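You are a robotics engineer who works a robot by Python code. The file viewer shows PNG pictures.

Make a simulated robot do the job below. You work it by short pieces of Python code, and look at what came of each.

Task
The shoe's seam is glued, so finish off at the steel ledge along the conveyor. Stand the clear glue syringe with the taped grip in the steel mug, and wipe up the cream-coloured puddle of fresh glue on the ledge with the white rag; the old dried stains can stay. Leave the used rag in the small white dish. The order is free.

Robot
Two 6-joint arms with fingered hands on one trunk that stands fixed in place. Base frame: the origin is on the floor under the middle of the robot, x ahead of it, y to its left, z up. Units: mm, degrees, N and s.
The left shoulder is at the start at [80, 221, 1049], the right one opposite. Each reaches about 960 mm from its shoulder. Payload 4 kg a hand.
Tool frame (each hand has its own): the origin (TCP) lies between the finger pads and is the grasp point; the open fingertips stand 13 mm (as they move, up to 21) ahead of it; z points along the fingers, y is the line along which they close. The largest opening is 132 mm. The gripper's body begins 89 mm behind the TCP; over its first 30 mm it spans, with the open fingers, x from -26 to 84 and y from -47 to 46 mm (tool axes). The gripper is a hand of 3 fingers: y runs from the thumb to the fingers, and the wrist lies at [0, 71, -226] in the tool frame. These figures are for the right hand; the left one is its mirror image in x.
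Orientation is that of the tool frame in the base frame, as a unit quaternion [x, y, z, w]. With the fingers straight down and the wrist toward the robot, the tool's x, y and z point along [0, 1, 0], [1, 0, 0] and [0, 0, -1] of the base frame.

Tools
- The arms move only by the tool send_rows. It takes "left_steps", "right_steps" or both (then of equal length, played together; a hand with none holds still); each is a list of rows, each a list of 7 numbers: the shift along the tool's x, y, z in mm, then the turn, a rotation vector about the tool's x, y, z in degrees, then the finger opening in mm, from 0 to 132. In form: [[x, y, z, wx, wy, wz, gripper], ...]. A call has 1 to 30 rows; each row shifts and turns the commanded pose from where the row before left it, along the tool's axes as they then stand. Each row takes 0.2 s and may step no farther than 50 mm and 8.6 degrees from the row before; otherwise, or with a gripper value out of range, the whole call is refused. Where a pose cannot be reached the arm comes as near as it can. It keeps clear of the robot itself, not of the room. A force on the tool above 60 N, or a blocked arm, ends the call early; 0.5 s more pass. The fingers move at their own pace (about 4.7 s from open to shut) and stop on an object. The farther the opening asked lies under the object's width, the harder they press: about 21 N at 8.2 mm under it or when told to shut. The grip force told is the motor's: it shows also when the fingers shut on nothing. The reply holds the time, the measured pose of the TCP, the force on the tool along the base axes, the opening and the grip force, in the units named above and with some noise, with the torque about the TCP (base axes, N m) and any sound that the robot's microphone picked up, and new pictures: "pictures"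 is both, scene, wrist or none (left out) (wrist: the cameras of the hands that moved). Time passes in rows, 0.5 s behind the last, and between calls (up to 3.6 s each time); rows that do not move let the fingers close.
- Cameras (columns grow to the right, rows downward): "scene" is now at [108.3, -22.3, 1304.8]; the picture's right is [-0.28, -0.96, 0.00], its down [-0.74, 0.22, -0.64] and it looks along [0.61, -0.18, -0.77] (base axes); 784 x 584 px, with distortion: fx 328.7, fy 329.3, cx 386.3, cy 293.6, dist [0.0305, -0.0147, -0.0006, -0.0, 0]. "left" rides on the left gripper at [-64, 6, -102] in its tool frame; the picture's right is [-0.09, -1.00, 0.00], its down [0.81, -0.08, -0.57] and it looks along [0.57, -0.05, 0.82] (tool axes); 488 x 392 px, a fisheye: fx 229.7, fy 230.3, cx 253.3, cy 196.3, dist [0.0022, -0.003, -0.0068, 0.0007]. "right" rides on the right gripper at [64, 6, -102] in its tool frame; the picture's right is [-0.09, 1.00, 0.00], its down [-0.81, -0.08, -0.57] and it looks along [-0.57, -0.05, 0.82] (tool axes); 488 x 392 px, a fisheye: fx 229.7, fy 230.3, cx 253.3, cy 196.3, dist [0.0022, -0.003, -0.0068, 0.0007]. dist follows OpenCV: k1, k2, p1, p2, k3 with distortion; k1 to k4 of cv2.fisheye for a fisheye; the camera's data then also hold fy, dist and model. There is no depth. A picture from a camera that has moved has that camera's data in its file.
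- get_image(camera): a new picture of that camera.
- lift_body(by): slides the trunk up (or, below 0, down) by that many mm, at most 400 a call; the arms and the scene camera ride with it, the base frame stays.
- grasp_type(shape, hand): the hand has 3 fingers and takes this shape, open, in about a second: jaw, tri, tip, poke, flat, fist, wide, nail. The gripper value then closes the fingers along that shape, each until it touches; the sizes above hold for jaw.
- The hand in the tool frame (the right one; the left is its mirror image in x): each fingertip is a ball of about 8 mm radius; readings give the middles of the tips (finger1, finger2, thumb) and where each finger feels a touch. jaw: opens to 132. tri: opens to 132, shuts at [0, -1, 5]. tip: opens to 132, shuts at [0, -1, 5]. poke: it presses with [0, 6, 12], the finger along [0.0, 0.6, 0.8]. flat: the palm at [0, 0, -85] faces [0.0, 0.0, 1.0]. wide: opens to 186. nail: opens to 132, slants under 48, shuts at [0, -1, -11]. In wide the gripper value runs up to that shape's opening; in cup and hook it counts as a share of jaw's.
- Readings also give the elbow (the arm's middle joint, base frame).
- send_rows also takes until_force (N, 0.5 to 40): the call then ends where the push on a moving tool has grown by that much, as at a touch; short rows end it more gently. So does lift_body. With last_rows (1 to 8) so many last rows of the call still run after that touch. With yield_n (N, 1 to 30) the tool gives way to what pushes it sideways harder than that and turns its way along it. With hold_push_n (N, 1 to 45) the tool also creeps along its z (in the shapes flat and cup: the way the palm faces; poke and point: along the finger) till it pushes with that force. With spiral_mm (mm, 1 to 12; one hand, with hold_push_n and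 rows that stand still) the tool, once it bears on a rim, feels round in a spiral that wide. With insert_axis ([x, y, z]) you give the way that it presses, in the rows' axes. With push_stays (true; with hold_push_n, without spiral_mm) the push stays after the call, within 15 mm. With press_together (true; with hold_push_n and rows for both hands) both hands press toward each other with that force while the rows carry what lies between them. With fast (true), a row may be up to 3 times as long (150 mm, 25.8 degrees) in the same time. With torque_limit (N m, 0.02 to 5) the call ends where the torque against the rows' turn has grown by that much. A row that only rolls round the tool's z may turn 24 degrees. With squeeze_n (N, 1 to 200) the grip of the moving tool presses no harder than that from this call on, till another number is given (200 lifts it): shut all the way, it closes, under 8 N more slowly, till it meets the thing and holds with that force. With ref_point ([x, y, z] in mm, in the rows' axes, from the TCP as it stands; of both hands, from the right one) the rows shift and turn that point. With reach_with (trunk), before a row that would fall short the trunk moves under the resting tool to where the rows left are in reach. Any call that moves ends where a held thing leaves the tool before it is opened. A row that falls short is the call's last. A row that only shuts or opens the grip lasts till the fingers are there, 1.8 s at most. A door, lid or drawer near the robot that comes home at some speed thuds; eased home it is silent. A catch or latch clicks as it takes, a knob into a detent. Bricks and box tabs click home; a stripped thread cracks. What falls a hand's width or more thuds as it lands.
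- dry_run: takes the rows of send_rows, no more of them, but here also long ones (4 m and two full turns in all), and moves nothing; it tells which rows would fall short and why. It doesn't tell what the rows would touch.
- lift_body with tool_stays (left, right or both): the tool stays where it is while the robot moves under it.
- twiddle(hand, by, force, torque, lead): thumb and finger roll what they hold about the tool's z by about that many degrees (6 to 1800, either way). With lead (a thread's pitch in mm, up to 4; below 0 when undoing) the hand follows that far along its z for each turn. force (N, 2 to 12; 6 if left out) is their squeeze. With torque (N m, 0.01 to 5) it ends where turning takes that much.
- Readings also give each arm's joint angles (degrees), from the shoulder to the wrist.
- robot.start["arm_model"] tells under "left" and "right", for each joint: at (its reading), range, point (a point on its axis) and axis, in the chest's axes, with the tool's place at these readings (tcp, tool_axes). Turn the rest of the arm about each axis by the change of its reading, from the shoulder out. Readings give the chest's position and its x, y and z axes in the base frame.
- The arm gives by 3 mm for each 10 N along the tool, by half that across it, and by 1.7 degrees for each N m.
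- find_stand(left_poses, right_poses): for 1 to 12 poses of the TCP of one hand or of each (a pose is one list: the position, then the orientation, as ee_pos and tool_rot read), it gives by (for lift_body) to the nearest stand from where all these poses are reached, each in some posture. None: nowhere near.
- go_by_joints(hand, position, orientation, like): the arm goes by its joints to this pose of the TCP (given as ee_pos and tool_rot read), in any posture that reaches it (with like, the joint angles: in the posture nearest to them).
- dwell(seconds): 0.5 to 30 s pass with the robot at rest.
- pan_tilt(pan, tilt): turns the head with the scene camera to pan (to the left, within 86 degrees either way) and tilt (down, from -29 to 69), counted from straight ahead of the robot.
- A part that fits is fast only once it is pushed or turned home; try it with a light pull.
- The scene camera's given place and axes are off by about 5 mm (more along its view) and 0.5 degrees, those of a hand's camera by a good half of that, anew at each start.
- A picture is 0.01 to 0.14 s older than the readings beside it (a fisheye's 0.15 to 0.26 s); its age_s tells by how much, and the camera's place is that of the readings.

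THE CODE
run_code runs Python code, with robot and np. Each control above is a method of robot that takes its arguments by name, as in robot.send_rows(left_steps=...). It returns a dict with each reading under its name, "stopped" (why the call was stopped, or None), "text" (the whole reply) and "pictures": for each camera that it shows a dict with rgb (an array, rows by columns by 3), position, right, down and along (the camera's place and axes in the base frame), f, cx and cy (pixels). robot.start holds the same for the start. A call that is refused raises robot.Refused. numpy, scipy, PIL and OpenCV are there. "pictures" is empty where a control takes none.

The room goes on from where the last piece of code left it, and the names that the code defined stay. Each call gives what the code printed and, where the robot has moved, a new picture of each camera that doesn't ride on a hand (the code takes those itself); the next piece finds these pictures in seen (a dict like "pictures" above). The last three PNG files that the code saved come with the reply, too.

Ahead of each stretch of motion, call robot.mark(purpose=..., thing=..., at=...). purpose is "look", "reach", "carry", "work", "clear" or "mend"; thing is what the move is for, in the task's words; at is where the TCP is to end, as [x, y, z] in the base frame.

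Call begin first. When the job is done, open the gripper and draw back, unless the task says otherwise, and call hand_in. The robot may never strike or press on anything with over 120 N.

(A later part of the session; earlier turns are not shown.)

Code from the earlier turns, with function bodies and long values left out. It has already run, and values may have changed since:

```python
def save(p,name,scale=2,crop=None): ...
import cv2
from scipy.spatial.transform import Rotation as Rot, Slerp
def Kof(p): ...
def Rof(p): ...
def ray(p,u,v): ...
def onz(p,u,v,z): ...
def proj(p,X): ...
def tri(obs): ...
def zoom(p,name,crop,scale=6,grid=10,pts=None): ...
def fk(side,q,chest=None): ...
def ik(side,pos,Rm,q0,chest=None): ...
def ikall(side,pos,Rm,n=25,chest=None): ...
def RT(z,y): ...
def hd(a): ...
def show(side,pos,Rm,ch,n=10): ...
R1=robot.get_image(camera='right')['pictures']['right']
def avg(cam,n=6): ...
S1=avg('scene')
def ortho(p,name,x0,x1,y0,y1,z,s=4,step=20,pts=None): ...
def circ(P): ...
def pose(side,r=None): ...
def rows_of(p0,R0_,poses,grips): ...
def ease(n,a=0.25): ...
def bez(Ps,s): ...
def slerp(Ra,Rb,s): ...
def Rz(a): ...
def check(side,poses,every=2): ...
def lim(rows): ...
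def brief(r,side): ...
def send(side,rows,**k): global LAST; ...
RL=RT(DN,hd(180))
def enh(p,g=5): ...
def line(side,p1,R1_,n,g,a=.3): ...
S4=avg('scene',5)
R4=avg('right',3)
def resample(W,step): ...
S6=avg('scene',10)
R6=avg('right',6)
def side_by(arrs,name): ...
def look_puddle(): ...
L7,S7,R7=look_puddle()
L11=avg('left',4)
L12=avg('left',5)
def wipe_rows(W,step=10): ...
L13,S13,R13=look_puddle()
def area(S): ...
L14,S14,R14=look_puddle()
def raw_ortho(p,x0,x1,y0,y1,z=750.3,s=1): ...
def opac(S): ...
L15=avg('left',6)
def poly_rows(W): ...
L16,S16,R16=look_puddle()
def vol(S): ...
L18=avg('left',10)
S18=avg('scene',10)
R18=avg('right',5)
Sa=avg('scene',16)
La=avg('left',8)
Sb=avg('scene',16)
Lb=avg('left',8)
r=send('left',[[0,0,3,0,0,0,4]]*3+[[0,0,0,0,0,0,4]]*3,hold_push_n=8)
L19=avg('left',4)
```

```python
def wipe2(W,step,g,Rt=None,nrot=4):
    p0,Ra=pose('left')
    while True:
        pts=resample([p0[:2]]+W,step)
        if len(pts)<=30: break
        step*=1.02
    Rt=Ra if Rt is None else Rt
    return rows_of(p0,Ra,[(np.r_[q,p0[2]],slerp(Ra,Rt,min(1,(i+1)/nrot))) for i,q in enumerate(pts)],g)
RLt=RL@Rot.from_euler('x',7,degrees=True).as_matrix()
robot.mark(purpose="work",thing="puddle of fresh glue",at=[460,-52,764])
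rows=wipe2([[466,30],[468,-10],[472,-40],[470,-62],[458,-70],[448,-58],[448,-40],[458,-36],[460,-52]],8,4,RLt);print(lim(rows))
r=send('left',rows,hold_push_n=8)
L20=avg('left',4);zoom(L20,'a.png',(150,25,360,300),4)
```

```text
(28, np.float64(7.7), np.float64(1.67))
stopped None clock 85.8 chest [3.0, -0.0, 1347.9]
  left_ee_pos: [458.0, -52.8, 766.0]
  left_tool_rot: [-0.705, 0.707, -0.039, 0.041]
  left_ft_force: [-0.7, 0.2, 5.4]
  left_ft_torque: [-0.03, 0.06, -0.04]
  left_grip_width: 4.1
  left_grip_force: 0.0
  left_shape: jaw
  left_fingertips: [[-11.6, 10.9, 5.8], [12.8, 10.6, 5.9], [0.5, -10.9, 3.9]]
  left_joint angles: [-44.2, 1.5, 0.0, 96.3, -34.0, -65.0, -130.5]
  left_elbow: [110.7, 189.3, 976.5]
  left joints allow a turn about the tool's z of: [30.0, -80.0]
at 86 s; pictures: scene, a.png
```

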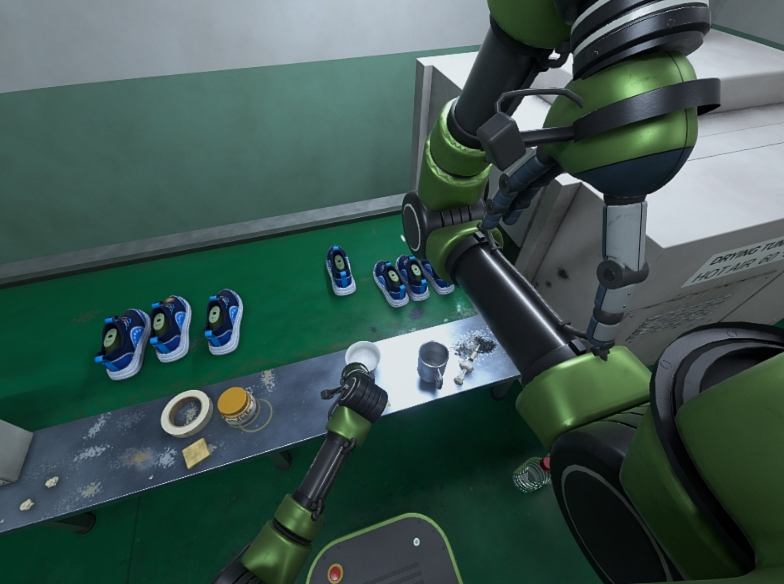

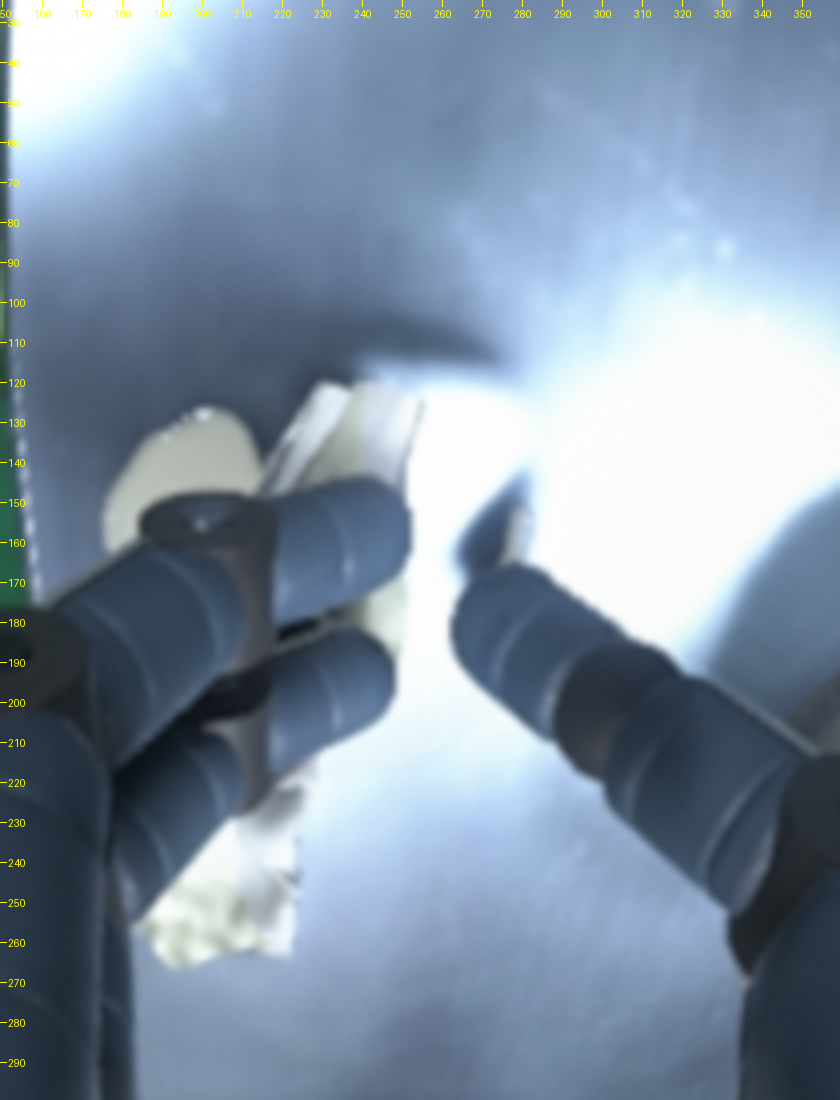

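```python
L20=avg('left',10)
side_by([ortho(X,None,395,510,-140,10,750.3,4.5,10) for X in (L20,enh(L20,6))],'a.png')
```

```text
at 86 s; pictures: a.png
```

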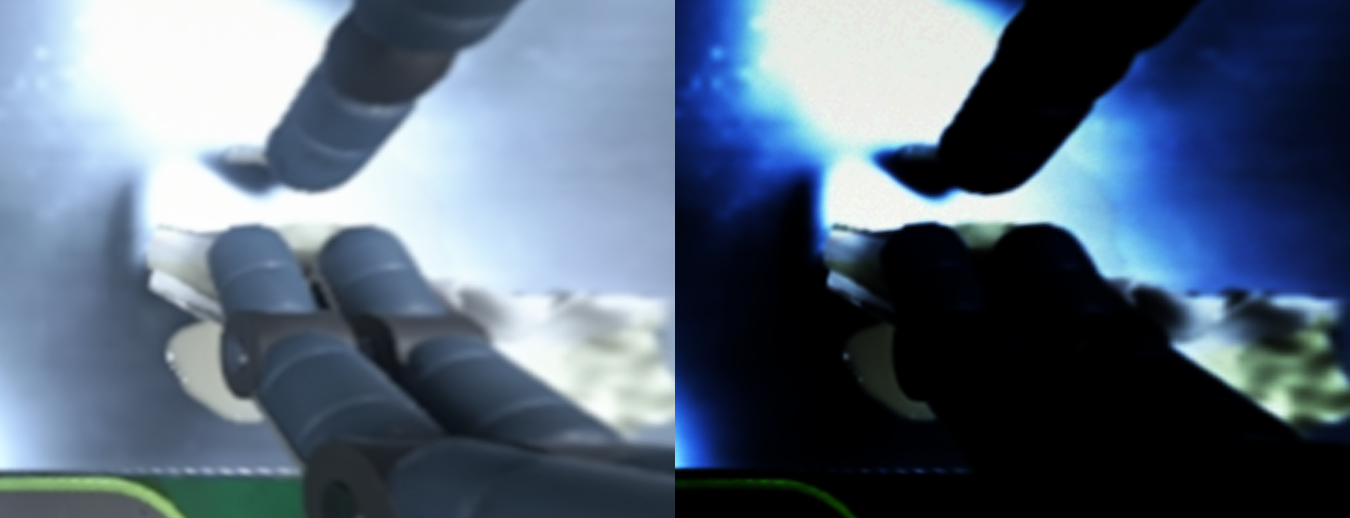

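```python
robot.mark(purpose="work",thing="puddle of fresh glue",at=[470,68,766])
rows=wipe2([[453,-35],[453,-5],[454,25],[460,52],[470,68]],5,4,RLt);print(lim(rows))
r=send('left',rows,hold_push_n=6)
L21,S21,R21=look_puddle();print(vol(S21));zoom(L21,'c.png',(150,90,330,320),4)
```

```text
(26, np.float64(4.8), np.float64(0.14))
stopped None clock 91.5 chest [2.9, -0.1, 1348.0]
  left_ee_pos: [469.1, 67.5, 765.7]
  left_tool_rot: [-0.705, 0.707, -0.044, 0.04]
  left_ft_force: [-1.1, -1.9, 6.3]
  left_ft_torque: [-0.06, 0.06, -0.02]
  left_grip_width: 4.1
  left_grip_force: 0.2
  left_shape: jaw
  left_fingertips: [[-11.9, 10.2, 5.3], [11.9, 10.0, 4.5], [0.5, -10.9, 3.9]]
  left_joint angles: [-27.6, -8.1, 0.0, 106.1, -23.7, -56.8, -146.8]
  left_elbow: [66.1, 228.6, 974.9]
  left joints allow a turn about the tool's z of: [10.0, -90.0]
[116.97 141.13 173.47] [ 89.79 111.04 140.04]
(829, -0.03, 1174)
at 92 s; pictures: scene, a.png, b.png, c.png
```

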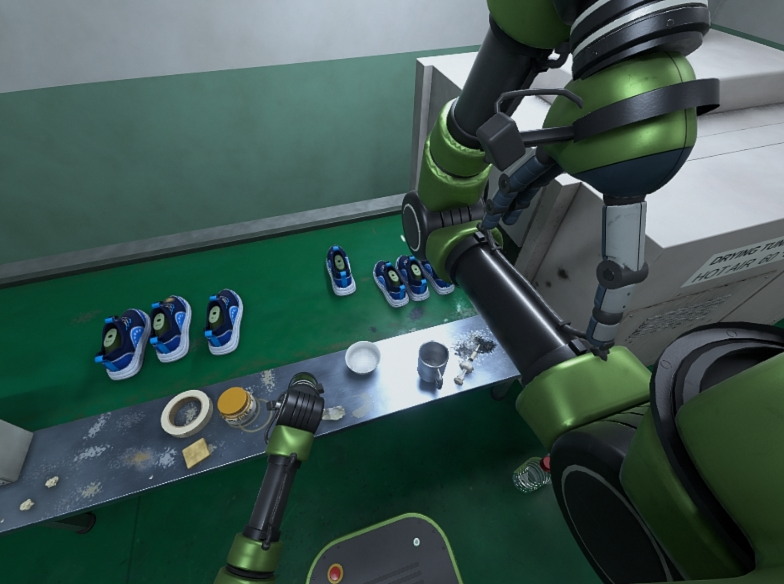

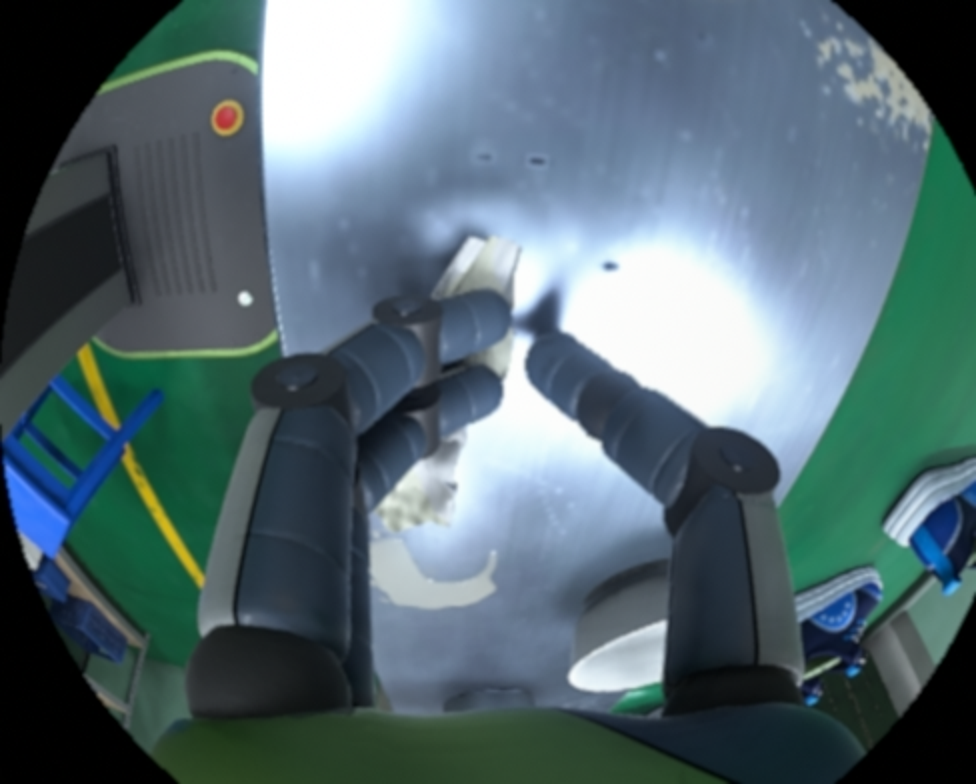

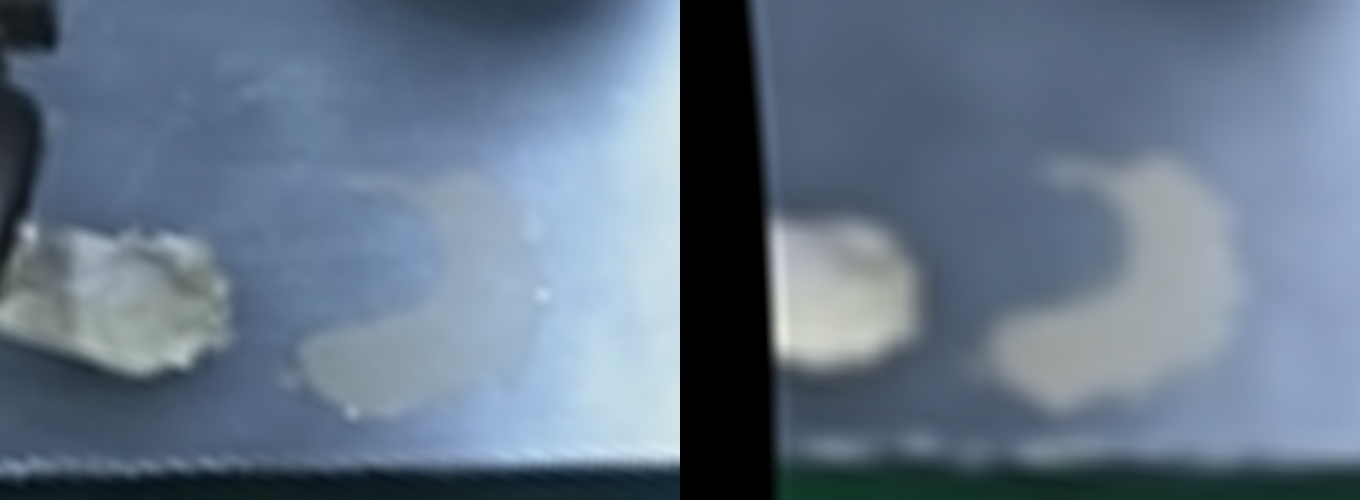

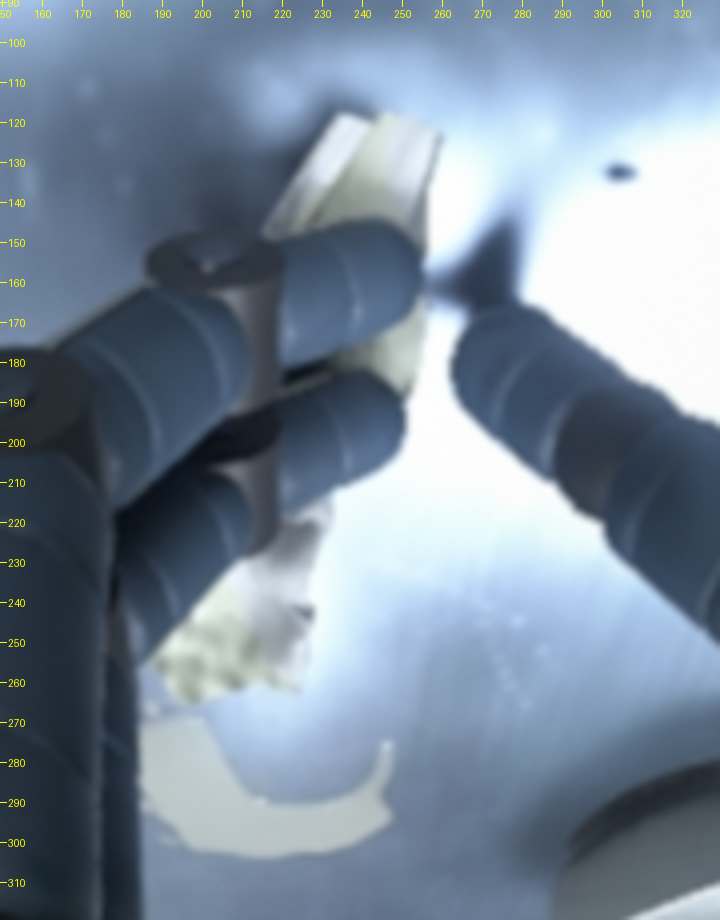

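```python
p,R=pose('left')
def on_tool_x(L,u,v,x,p,R):
    o=R.T@(L['position']-p);d=R.T@ray(L,u,v);return o+d*(x-o[0])/d[0]
print('thumb knuckle',on_tool_x(L21,368,231,-11,p,R),'dist joint',on_tool_x(L21,300,203,-5,p,R),'finger knuckle',on_tool_x(L21,150,189,-23,p,R),on_tool_x(L21,203,154,-21,p,R))
for u,v in [(275,166),(292,178),(311,189),(330,196),(352,213),(380,221),(389,238)]: print((u,v),on_tool_x(L21,u,v,-5,p,R))
ortho(L21,'a.png',395,540,-120,110,750.3,5,10)
ortho(S21,'b.png',395,540,-120,110,750.3,5,10)
```

```text
thumb knuckle [-11.   -44.95 -44.79] dist joint [ -5.   -22.49 -21.33] finger knuckle [-23.    33.35 -44.97] [-21.    21.72 -12.95]
(275, 166) [ -5.   -13.93  12.43]
(292, 178) [ -5.   -21.98   0.47]
(311, 189) [ -5.   -30.42  -8.78]
(330, 196) [ -5.   -39.31 -13.67]
(352, 213) [ -5.   -46.93 -26.23]
(380, 221) [ -5.   -60.64 -31.09]
(389, 238) [ -5.   -60.15 -42.41]
at 92 s; pictures: a.png, b.png
```

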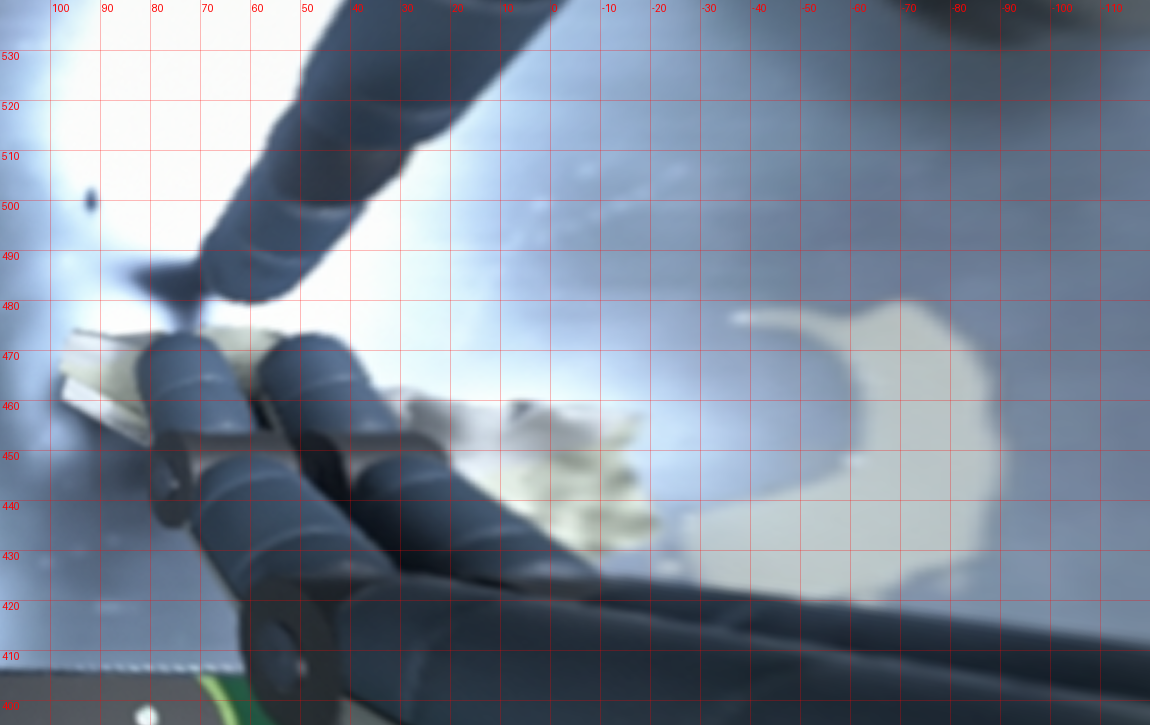

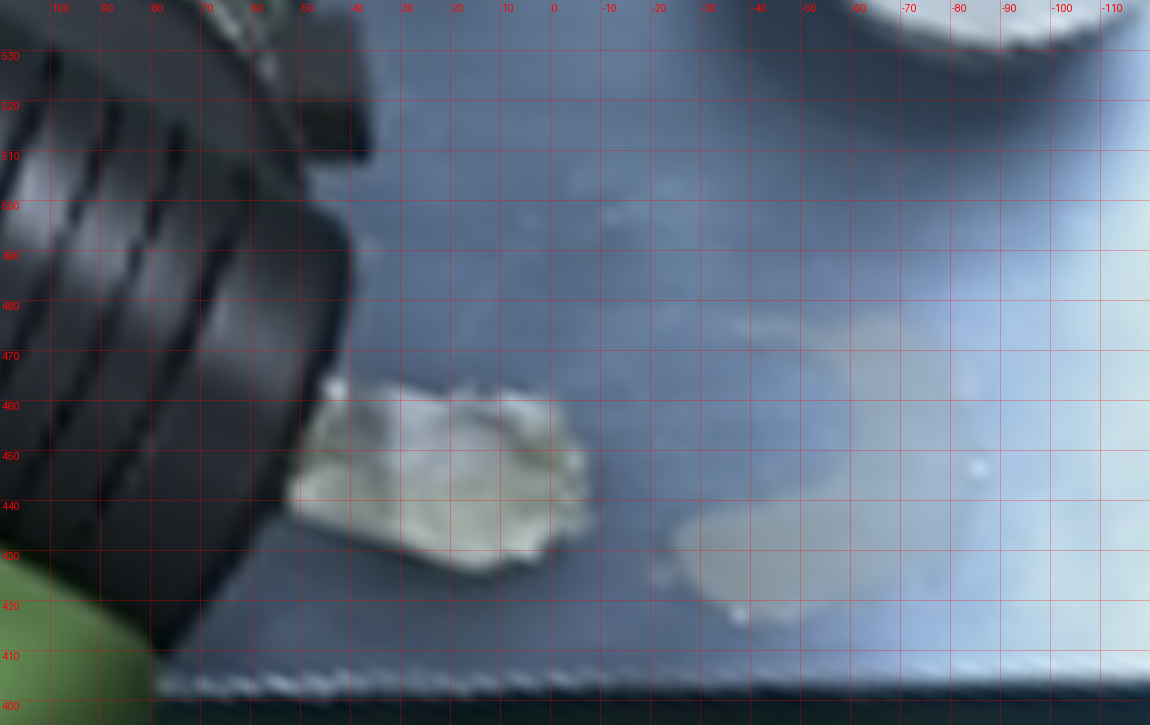

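```python
RLy=Rz(15)@RLt
robot.mark(purpose="work",thing="puddle of fresh glue",at=[440,-85,766])
rows=wipe2([[453,40],[441,5],[437,-25],[436,-55],[440,-85]],5,4,RLy,10);print(lim(rows))
r=send('left',rows,hold_push_n=7)
L22=avg('left',6);save(L22,'a.png');ortho(L22,'b.png',395,540,-170,40,750.3,5,10)
```

```text
(30, np.float64(5.3), np.float64(1.52))
stopped None clock 98.2 chest [3.0, -0.0, 1348.0]
  left_ee_pos: [441.7, -83.8, 766.3]
  left_tool_rot: [0.793, -0.606, 0.036, -0.051]
  left_ft_force: [-1.1, 2.1, 8.2]
  left_ft_torque: [0.03, 0.07, 0.01]
  left_grip_width: 5.1
  left_grip_force: 0.1
  left_shape: jaw
  left_fingertips: [[-11.9, 10.2, 5.3], [11.9, 10.0, 4.5], [0.5, -10.9, 3.9]]
  left_joint angles: [-51.3, 6.5, 0.0, 89.9, -43.7, -77.7, -111.3]
  left_elbow: [127.9, 156.6, 978.2]
  left joints allow a turn about the tool's z of: [50.0, -60.0]
at 98 s; pictures: scene, a.png, b.png
```

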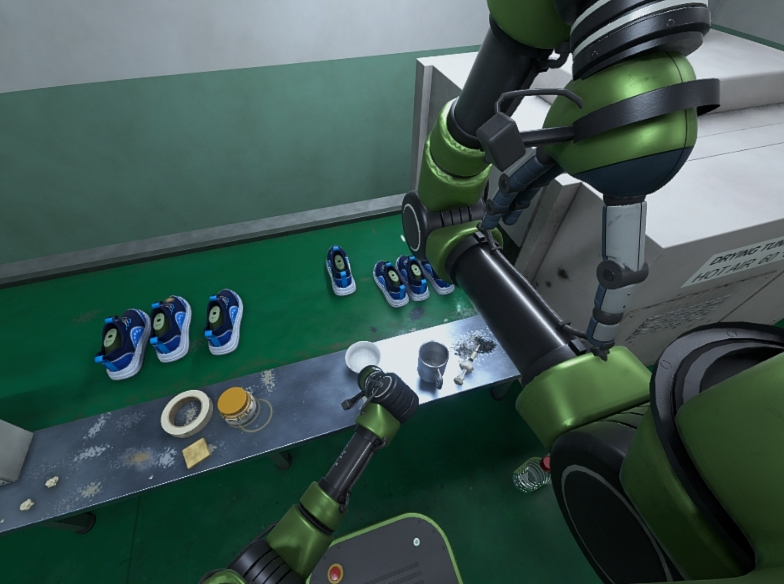

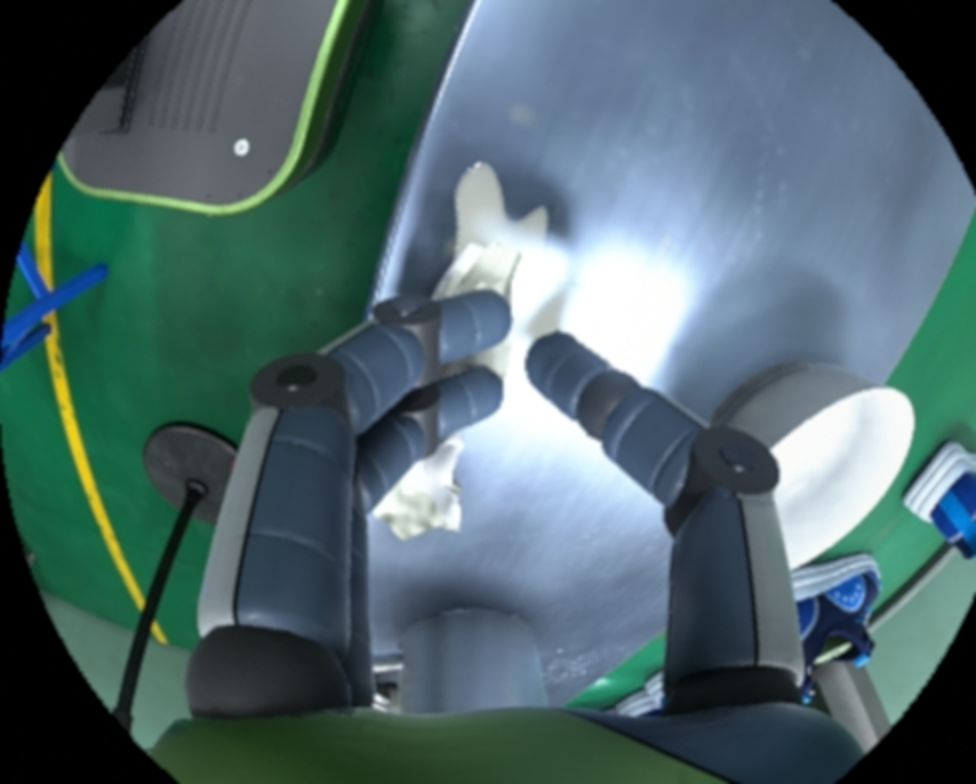

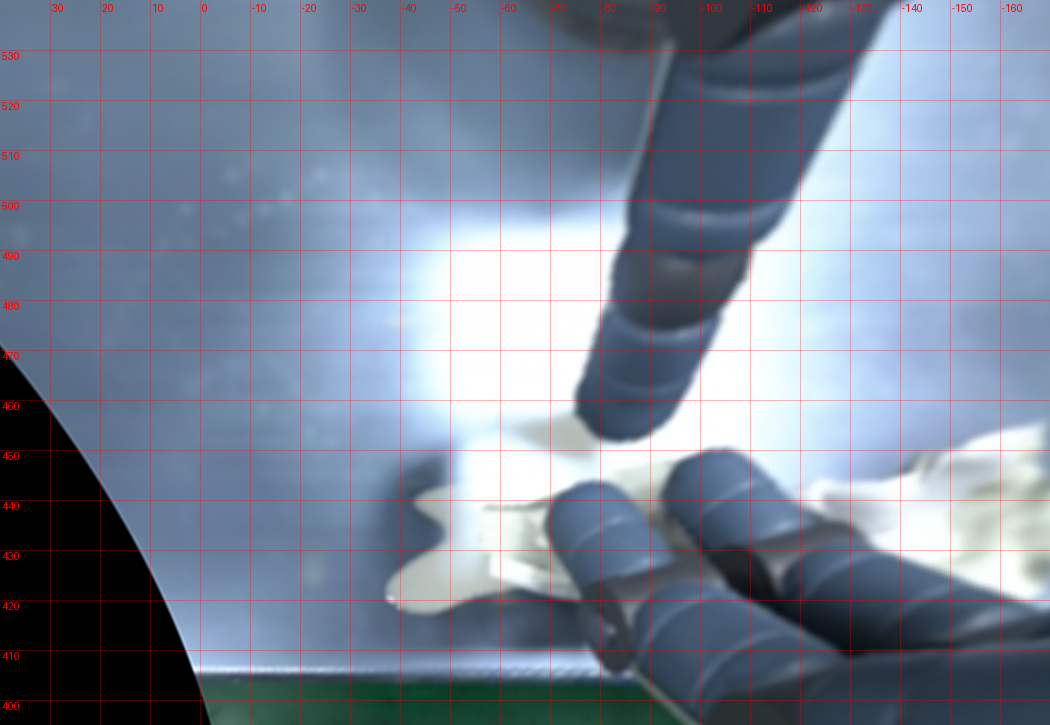

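```python
robot.mark(purpose="work",thing="puddle of fresh glue",at=[480,-20,766])
rows=wipe2([[435,-65],[431,-42],[433,-24],[450,-20],[480,-20]],3.5,4,RLy,10);print(lim(rows))
r=send('left',rows,hold_push_n=5)
L23,S23,R23=look_puddle();ortho(L23,'c.png',395,540,-170,40,750.3,5,10)
```

```text
(30, np.float64(3.7), np.float64(0.04))
stopped None clock 104.7 chest [3.1, -0.3, 1348.0]
  left_ee_pos: [478.9, -21.3, 765.5]
  left_tool_rot: [0.793, -0.607, 0.037, -0.051]
  left_ft_force: [-1.1, 0.6, 4.9]
  left_ft_torque: [-0.02, 0.05, -0.01]
  left_grip_width: 4.5
  left_grip_force: 0.0
  left_shape: jaw
  left_fingertips: [[-11.9, 10.2, 5.3], [11.9, 10.0, 4.5], [0.5, -10.9, 3.9]]
  left_joint angles: [-41.4, 3.3, 0.0, 93.9, -40.2, -71.5, -119.3]
  left_elbow: [125.5, 181.5, 976.0]
  left joints allow a turn about the tool's z of: [40.0, -70.0]
[15.63 21.43 26.73] [36.96 42.   49.29]
at 105 s; pictures: scene, a.png, b.png, c.png
```

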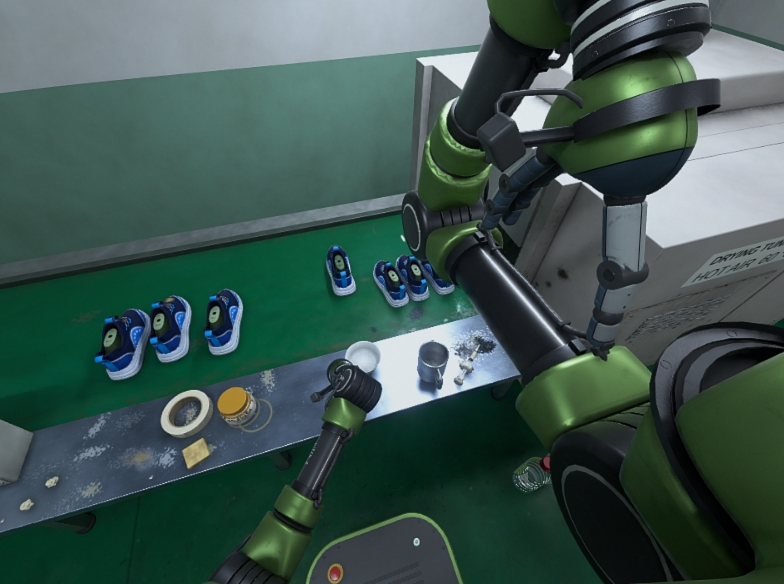

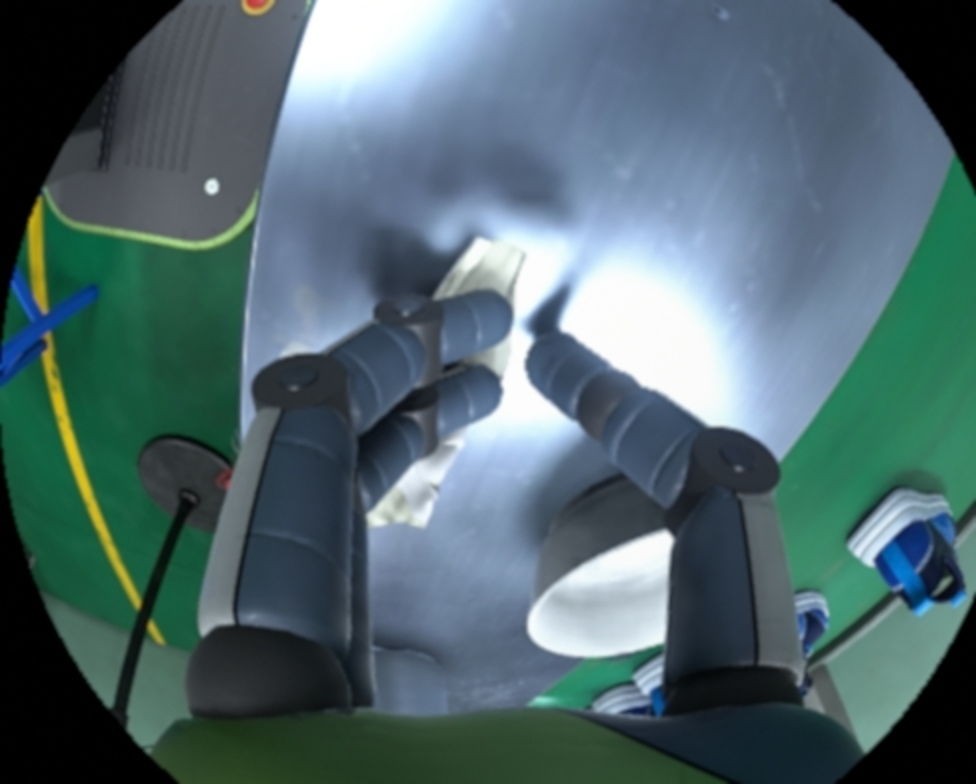

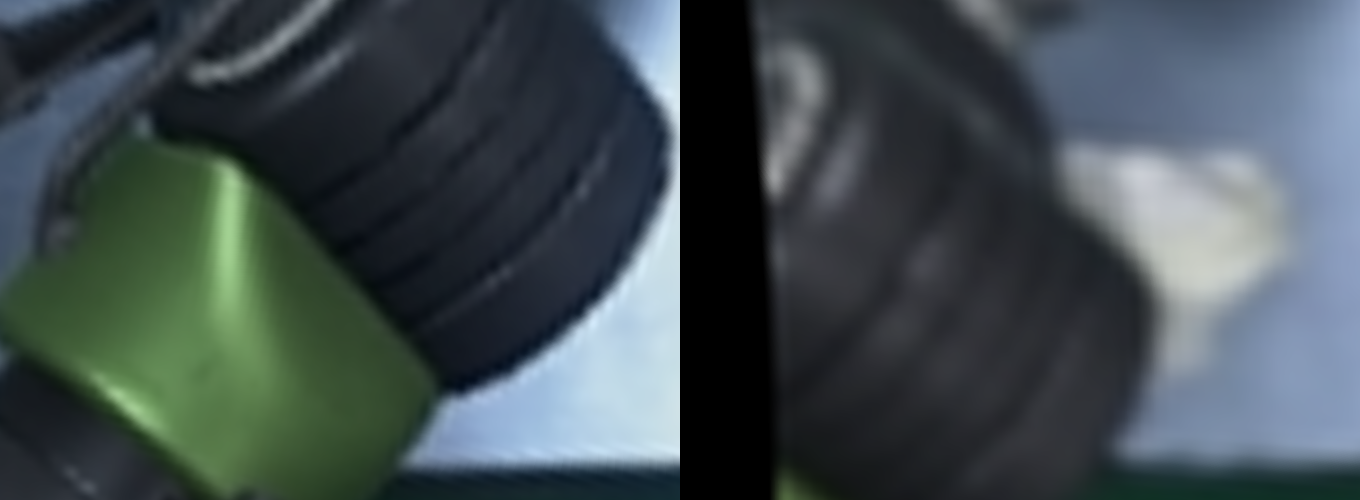

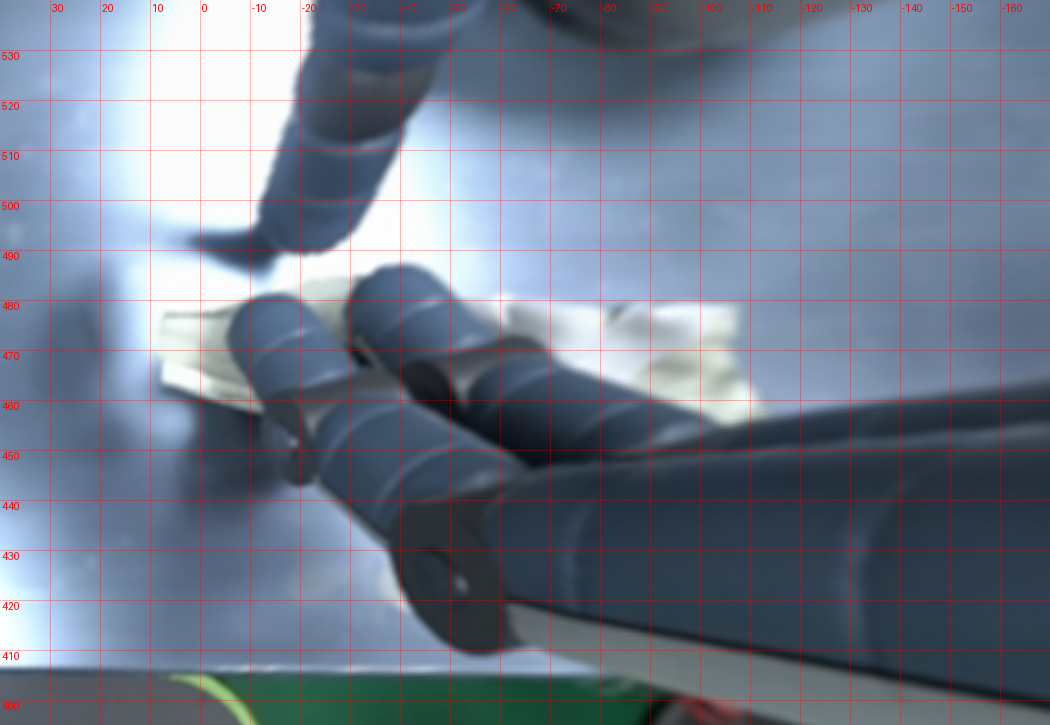

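```python
robot.mark(purpose="work",thing="puddle of fresh glue",at=[445,-122,766])
rows=wipe2([[478,-42],[473,-64],[464,-77],[448,-75],[437,-60],[430,-45]],3.6,4,RLy,10);print(lim(rows))
r=send('left',rows,hold_push_n=3.5)
rows=wipe2([[432,-62],[440,-80],[445,-100],[445,-122]],5,4,RLy,10);print(lim(rows))
r=send('left',rows,hold_push_n=3.5)
L24=avg('left',8);save(L24,'a.png');ortho(L24,'c.png',395,540,-170,40,750.3,5,10)
```

```text
(30, np.float64(3.7), np.float64(0.03))
stopped None clock 111.3 chest [3.4, 0.5, 1348.0]
  left_ee_pos: [431.7, -45.8, 765.4]
  left_tool_rot: [0.792, -0.607, 0.039, -0.047]
  left_ft_force: [-0.3, -1.1, 4.0]
  left_ft_torque: [-0.04, 0.02, 0.02]
  left_grip_width: 3.9
  left_grip_force: 0.1
  left_shape: jaw
  left_fingertips: [[-11.9, 10.0, 6.7], [12.2, 10.4, 5.5], [0.5, -10.9, 3.9]]
  left_joint angles: [-48.7, 0.6, 0.0, 97.2, -42.3, -76.5, -113.7]
  left_elbow: [107.5, 188.5, 973.1]
  left joints allow a turn about the tool's z of: [40.0, -60.0]
(16, np.float64(4.9), np.float64(0.03))
stopped None clock 115.2 chest [3.5, 0.3, 1348.0]
  left_ee_pos: [445.6, -121.4, 765.8]
  left_tool_rot: [0.79, -0.61, 0.037, -0.046]
  left_ft_force: [0.5, 1.2, 4.2]
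  left_ft_torque: [-0.02, 0.02, -0.01]
  left_grip_width: 4.8
  left_grip_force: 0.0
  left_shape: jaw
  left_fingertips: [[-12.3, 9.5, 5.0], [12.1, 10.3, 5.6], [0.5, -10.9, 3.9]]
  left_joint angles: [-53.7, 11.0, 0.0, 84.4, -44.0, -78.1, -108.9]
  left_elbow: [145.9, 132.3, 988.5]
  left joints allow a turn about the tool's z of: [50.0, -70.0]
at 115 s; pictures: scene, a.png, c.png
```

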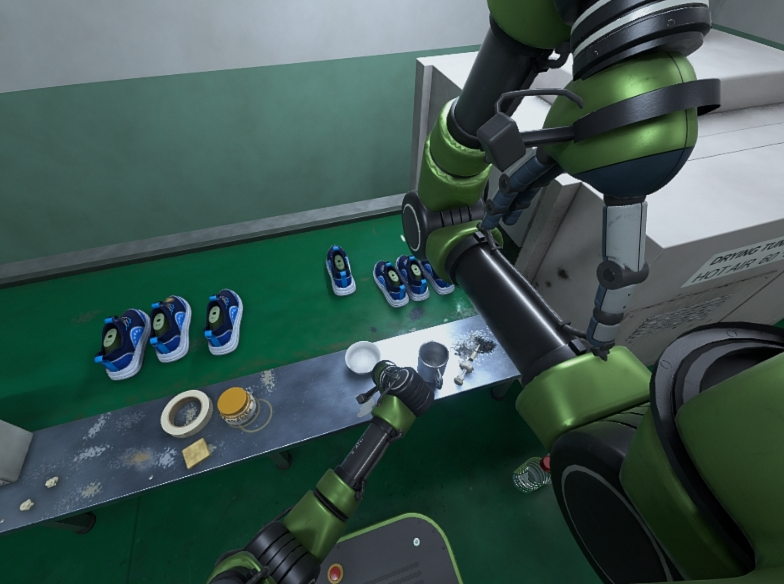

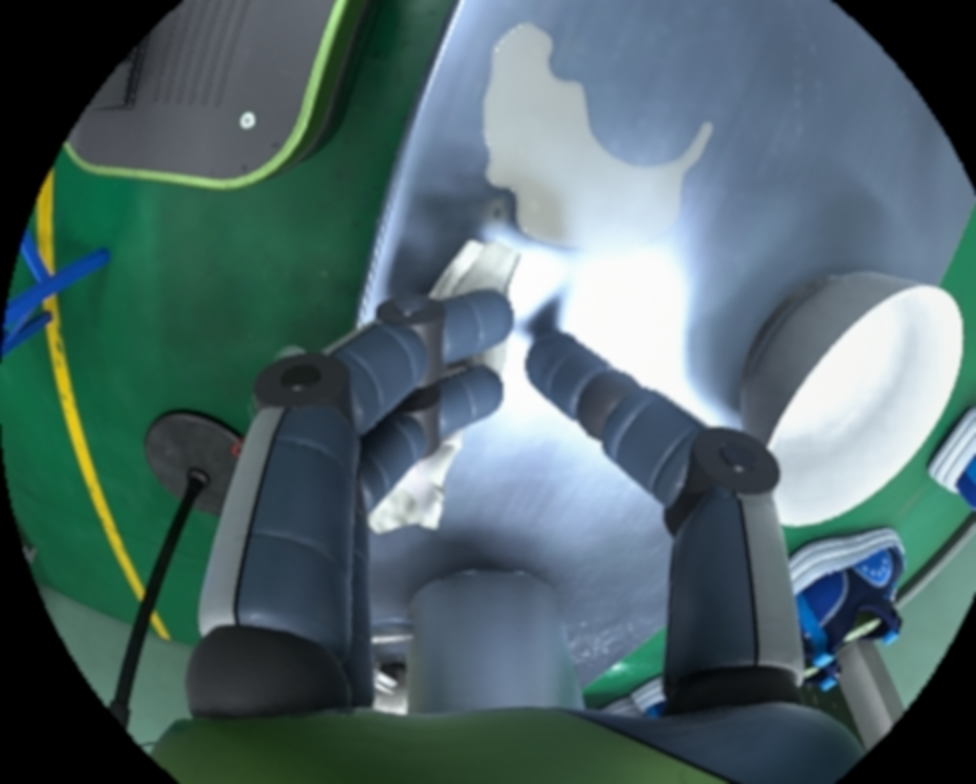

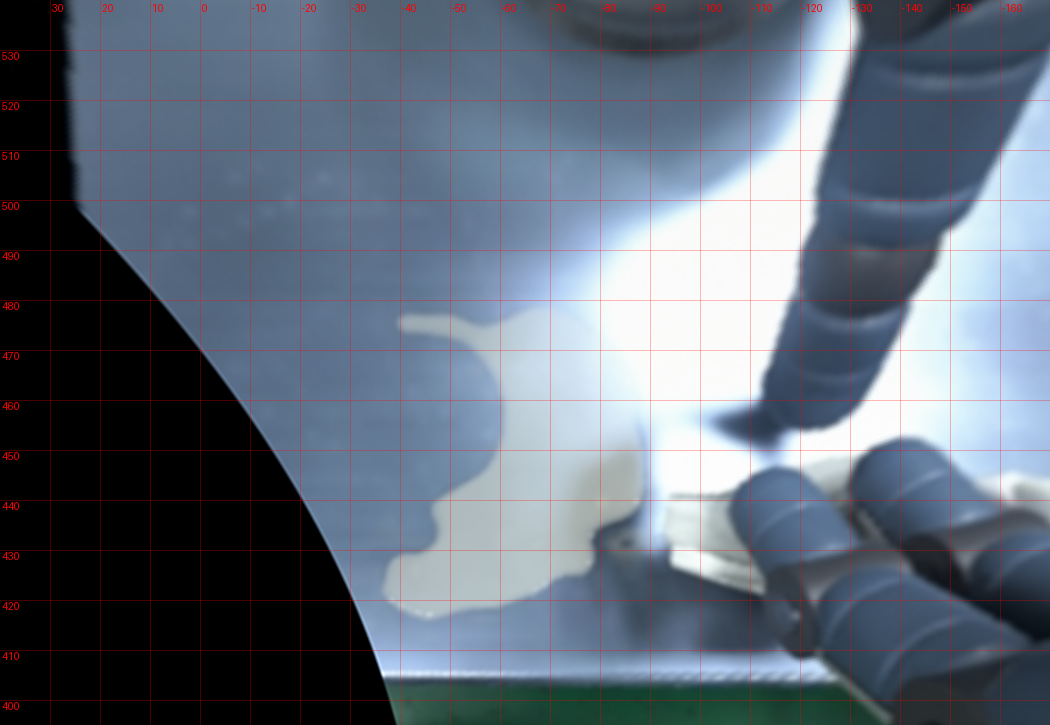

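```python
def sat(a,k=4):
    a=a.astype(float);m=a.mean(2,keepdims=True);return np.clip((m+(a-m)*k)*.9,0,255).astype(np.uint8)
side_by([cv2.resize(sat(L['rgb'][110:275,180:270]),None,fx=2.9,fy=2.9,interpolation=cv2.INTER_CUBIC) for L in (L19,L20,L21,L22,L23,L24)],'a.png')
side_by([cv2.resize(sat(L['rgb'][30:245,225:345]),None,fx=2.2,fy=2.2,interpolation=cv2.INTER_CUBIC) for L in (L11,L12,L13,L14,L15,L16)],'b.png')
S24=avg('scene',10);R24=avg('right',6)
side_by([ortho(X,None,395,520,-230,-20,750.3,3.5,10) for X in (S24,R24)],'c.png')
```

```text
at 115 s; pictures: a.png, b.png, c.png
```

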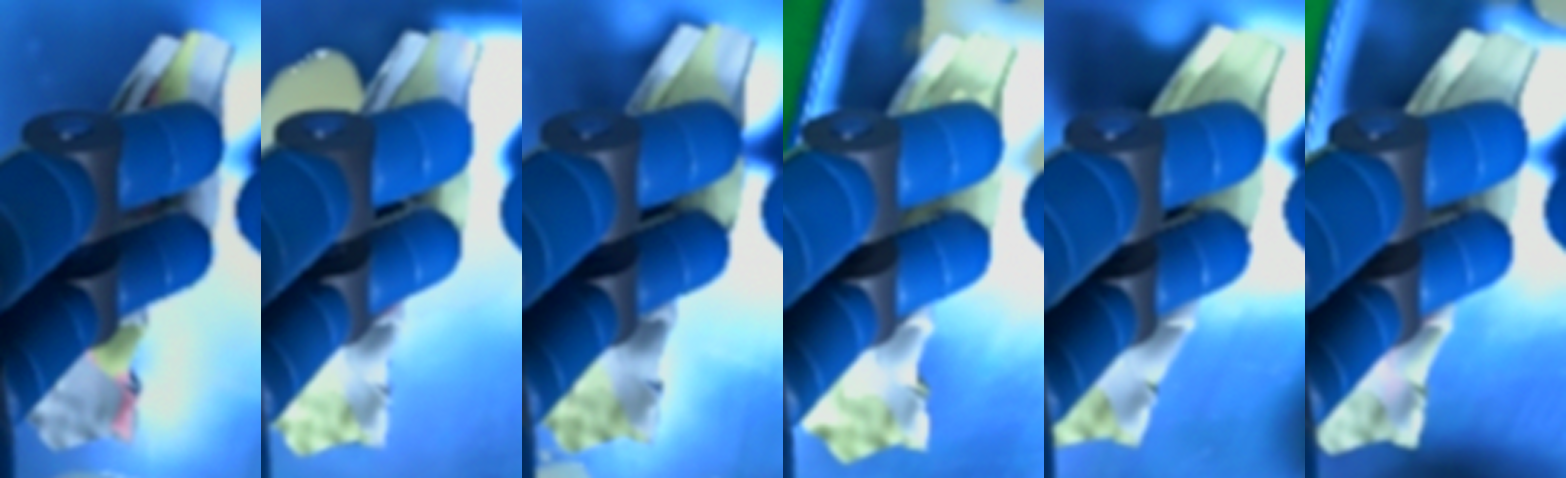

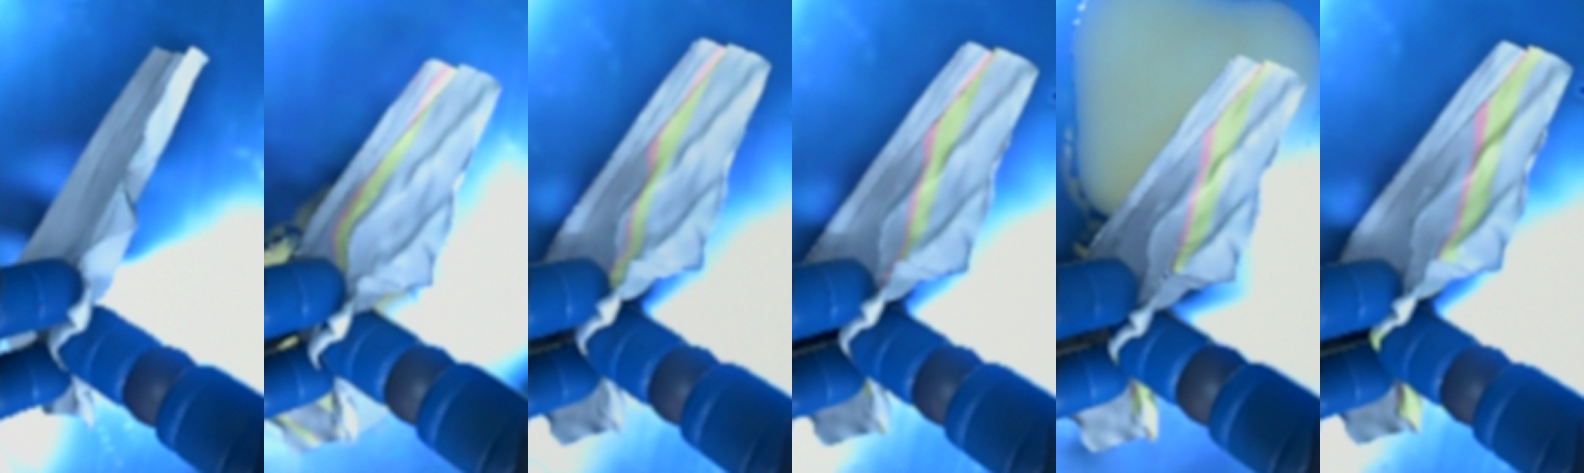

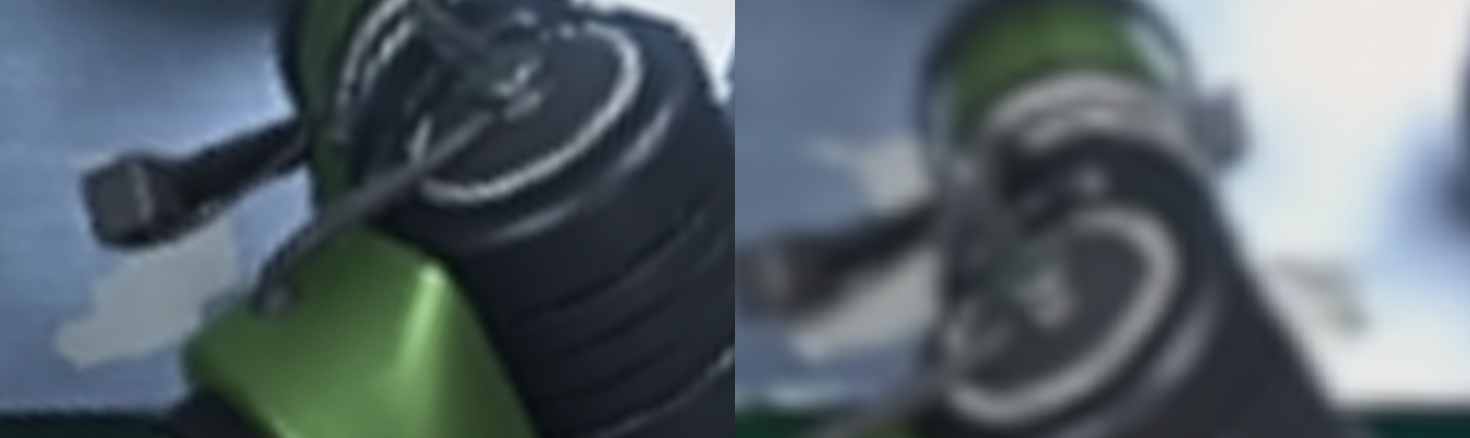

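```python
def col(p,x,y,h=3):
    a,_,_=raw_ortho(p,x-h,x+h,y-h,y+h,s=2);return a.mean((0,1))
for n,S in dict(S1=S1,S4=S4,S6=S6,S7=S7,S13=S13,S14=S14,S16=S16,S18=S18,S21=S21,S24=S24).items():
    print(n,col(S,431,-55),col(S,450,-45),col(S,450,-68),col(S,492,-10))
for n,S in dict(R1=R1,R4=R4,R6=R6,R7=R7,R13=R13,R14=R14,R16=R16,R18=R18,R21=R21,R24=R24).items():
    print(n,col(S,432,-58),col(S,452,-45),col(S,452,-72),col(S,492,-20))
```

```text
S1 [142.13 159.76 174.45] [159.45 171.99 173.11] [165.55 180.76 188.63] [ 91.63 114.63 142.91]
S4 [142.74 160.06 174.89] [158.3  170.71 171.85] [164.8 179.8 187.4] [ 87.69 110.12 137.73]
S6 [138.15 155.33 170.48] [149.28 163.16 167.64] [155.73 173.34 186.96] [51.19 57.3  67.25]
S7 [140.03 156.92 170.62] [146.34 160.69 167.49] [154.75 173.1  187.95] [ 87.59 109.59 137.56]
S13 [149.02 165.48 175.64] [143.96 158.91 168.55] [156.7  175.35 191.3 ] [ 88.2  108.75 134.27]
S14 [138.64 156.49 172.79] [137.68 153.56 165.31] [151.05 171.23 191.14] [ 83.77 102.88 126.27]
S16 [137.23 155.96 172.4 ] [133.83 150.74 163.8 ] [149.66 170.44 190.96] [ 85.23 104.81 128.47]
S18 [137.91 156.71 173.35] [134.82 151.79 165.05] [150.27 171.24 191.71] [ 87.74 109.75 137.6 ]
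S21 [142.1  159.76 174.08] [113.46 137.31 169.15] [150.2  171.11 191.56] [ 87.63 110.15 137.6 ]
S24 [126.16 140.26 150.25] [105.61 127.1  154.73] [ 91.75 102.13 110.16] [ 91.2  113.4  141.43]
R1 [137.15 149.39 163.14] [193.34 195.72 186.57] [196.81 200.77 200.32] [ 94.19 113.19 137.34]
R4 [135.43 146.29 155.2 ] [188.31 190.7  181.06] [193.59 197.67 196.35] [ 79.89  95.21 117.96]
R6 [145.82 154.79 161.68] [176.65 179.98 172.95] [169.38 176.43 179.9 ] [ 82.31  98.39 121.46]
R7 [160.65 169.18 174.55] [182.99 186.97 181.82] [181.86 189.13 191.58] [ 87.84 105.14 129.3 ]
R13 [174.6  181.42 182.64] [175.87 180.54 177.04] [184.32 191.36 192.03] [ 85.71 102.36 125.52]
R14 [152.23 159.39 163.13] [154.85 159.89 158.86] [164.08 171.49 174.76] [ 79.15  95.29 117.45]
R16 [152.13 159.67 164.72] [150.95 157.03 156.99] [162.21 170.32 174.47] [ 79.89  96.36 118.5 ]
R18 [155.38 164.49 170.58] [155.83 161.99 162.98] [166.23 174.77 180.43] [ 81.71  98.57 120.72]
R21 [158.61 164.92 166.08] [ 91.15 108.16 129.22] [160.39 168.47 172.72] [ 79.76  96.26 118.61]
R24 [141.07 146.82 148.49] [58.91 66.95 78.88] [49.89 53.17 57.11] [ 90.89 108.92 133.02]
at 115 s; pictures: none, as the robot has not moved
```

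```python
def poly2(W,g,Rt):
    p0,Ra=pose('left');return rows_of(p0,Ra,[(np.r_[q,p0[2]],Rt) for q in W],g)
robot.mark(purpose="work",thing="puddle of fresh glue",at=[446,-122,766])
W=[[455,-108],[464,-90],[470,-70],[474,-50],[470,-32],[462,-48],[460,-68],[458,-88],[454,-102],[450,-86],[448,-66],[446,-46],[443,-26],[440,-8],[435,-22],[432,-42],[432,-62],[434,-82],[441,-92],[456,-88],[470,-82],[460,-74],[444,-70],[431,-64],[444,-58],[460,-62],[458,-80],[452,-98],[448,-114],[446,-122]]
rows=poly2(W,4,RLy);print(lim(rows))
r=send('left',rows,hold_push_n=9)
L25=avg('left',8);save(L25,'a.png');side_by([ortho(X,None,395,520,-140,-10,750.3,5,10) for X in (L24,L25)],'c.png')
side_by([cv2.resize(sat(L['rgb'][110:275,180:270]),None,fx=4,fy=4,interpolation=cv2.INTER_CUBIC) for L in (L24,L25)],'b.png')
```

```text
(30, np.float64(20.9), np.float64(0.44))
stopped None clock 121.8 chest [3.0, 0.9, 1348.1]
  left_ee_pos: [445.5, -120.2, 764.8]
  left_tool_rot: [0.793, -0.606, 0.037, -0.053]
  left_ft_force: [1.4, 3.3, 10.9]
  left_ft_torque: [0.04, -0.03, 0.01]
  left_grip_width: 4.0
  left_grip_force: 0.2
  left_shape: jaw
  left_fingertips: [[-12.1, 7.1, 3.8], [12.0, 7.5, 4.6], [0.5, -10.9, 3.9]]
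  left_touch: [[-10.3, 6.3, 13.0], [13.6, 5.1, 13.1], -]
  left_joint angles: [-53.9, 11.4, 0.0, 83.5, -44.7, -78.3, -108.1]
  left_elbow: [147.5, 131.2, 988.1]
  left joints allow a turn about the tool's z of: [50.0, -70.0]
at 122 s; pictures: scene, a.png, c.png, b.png
```

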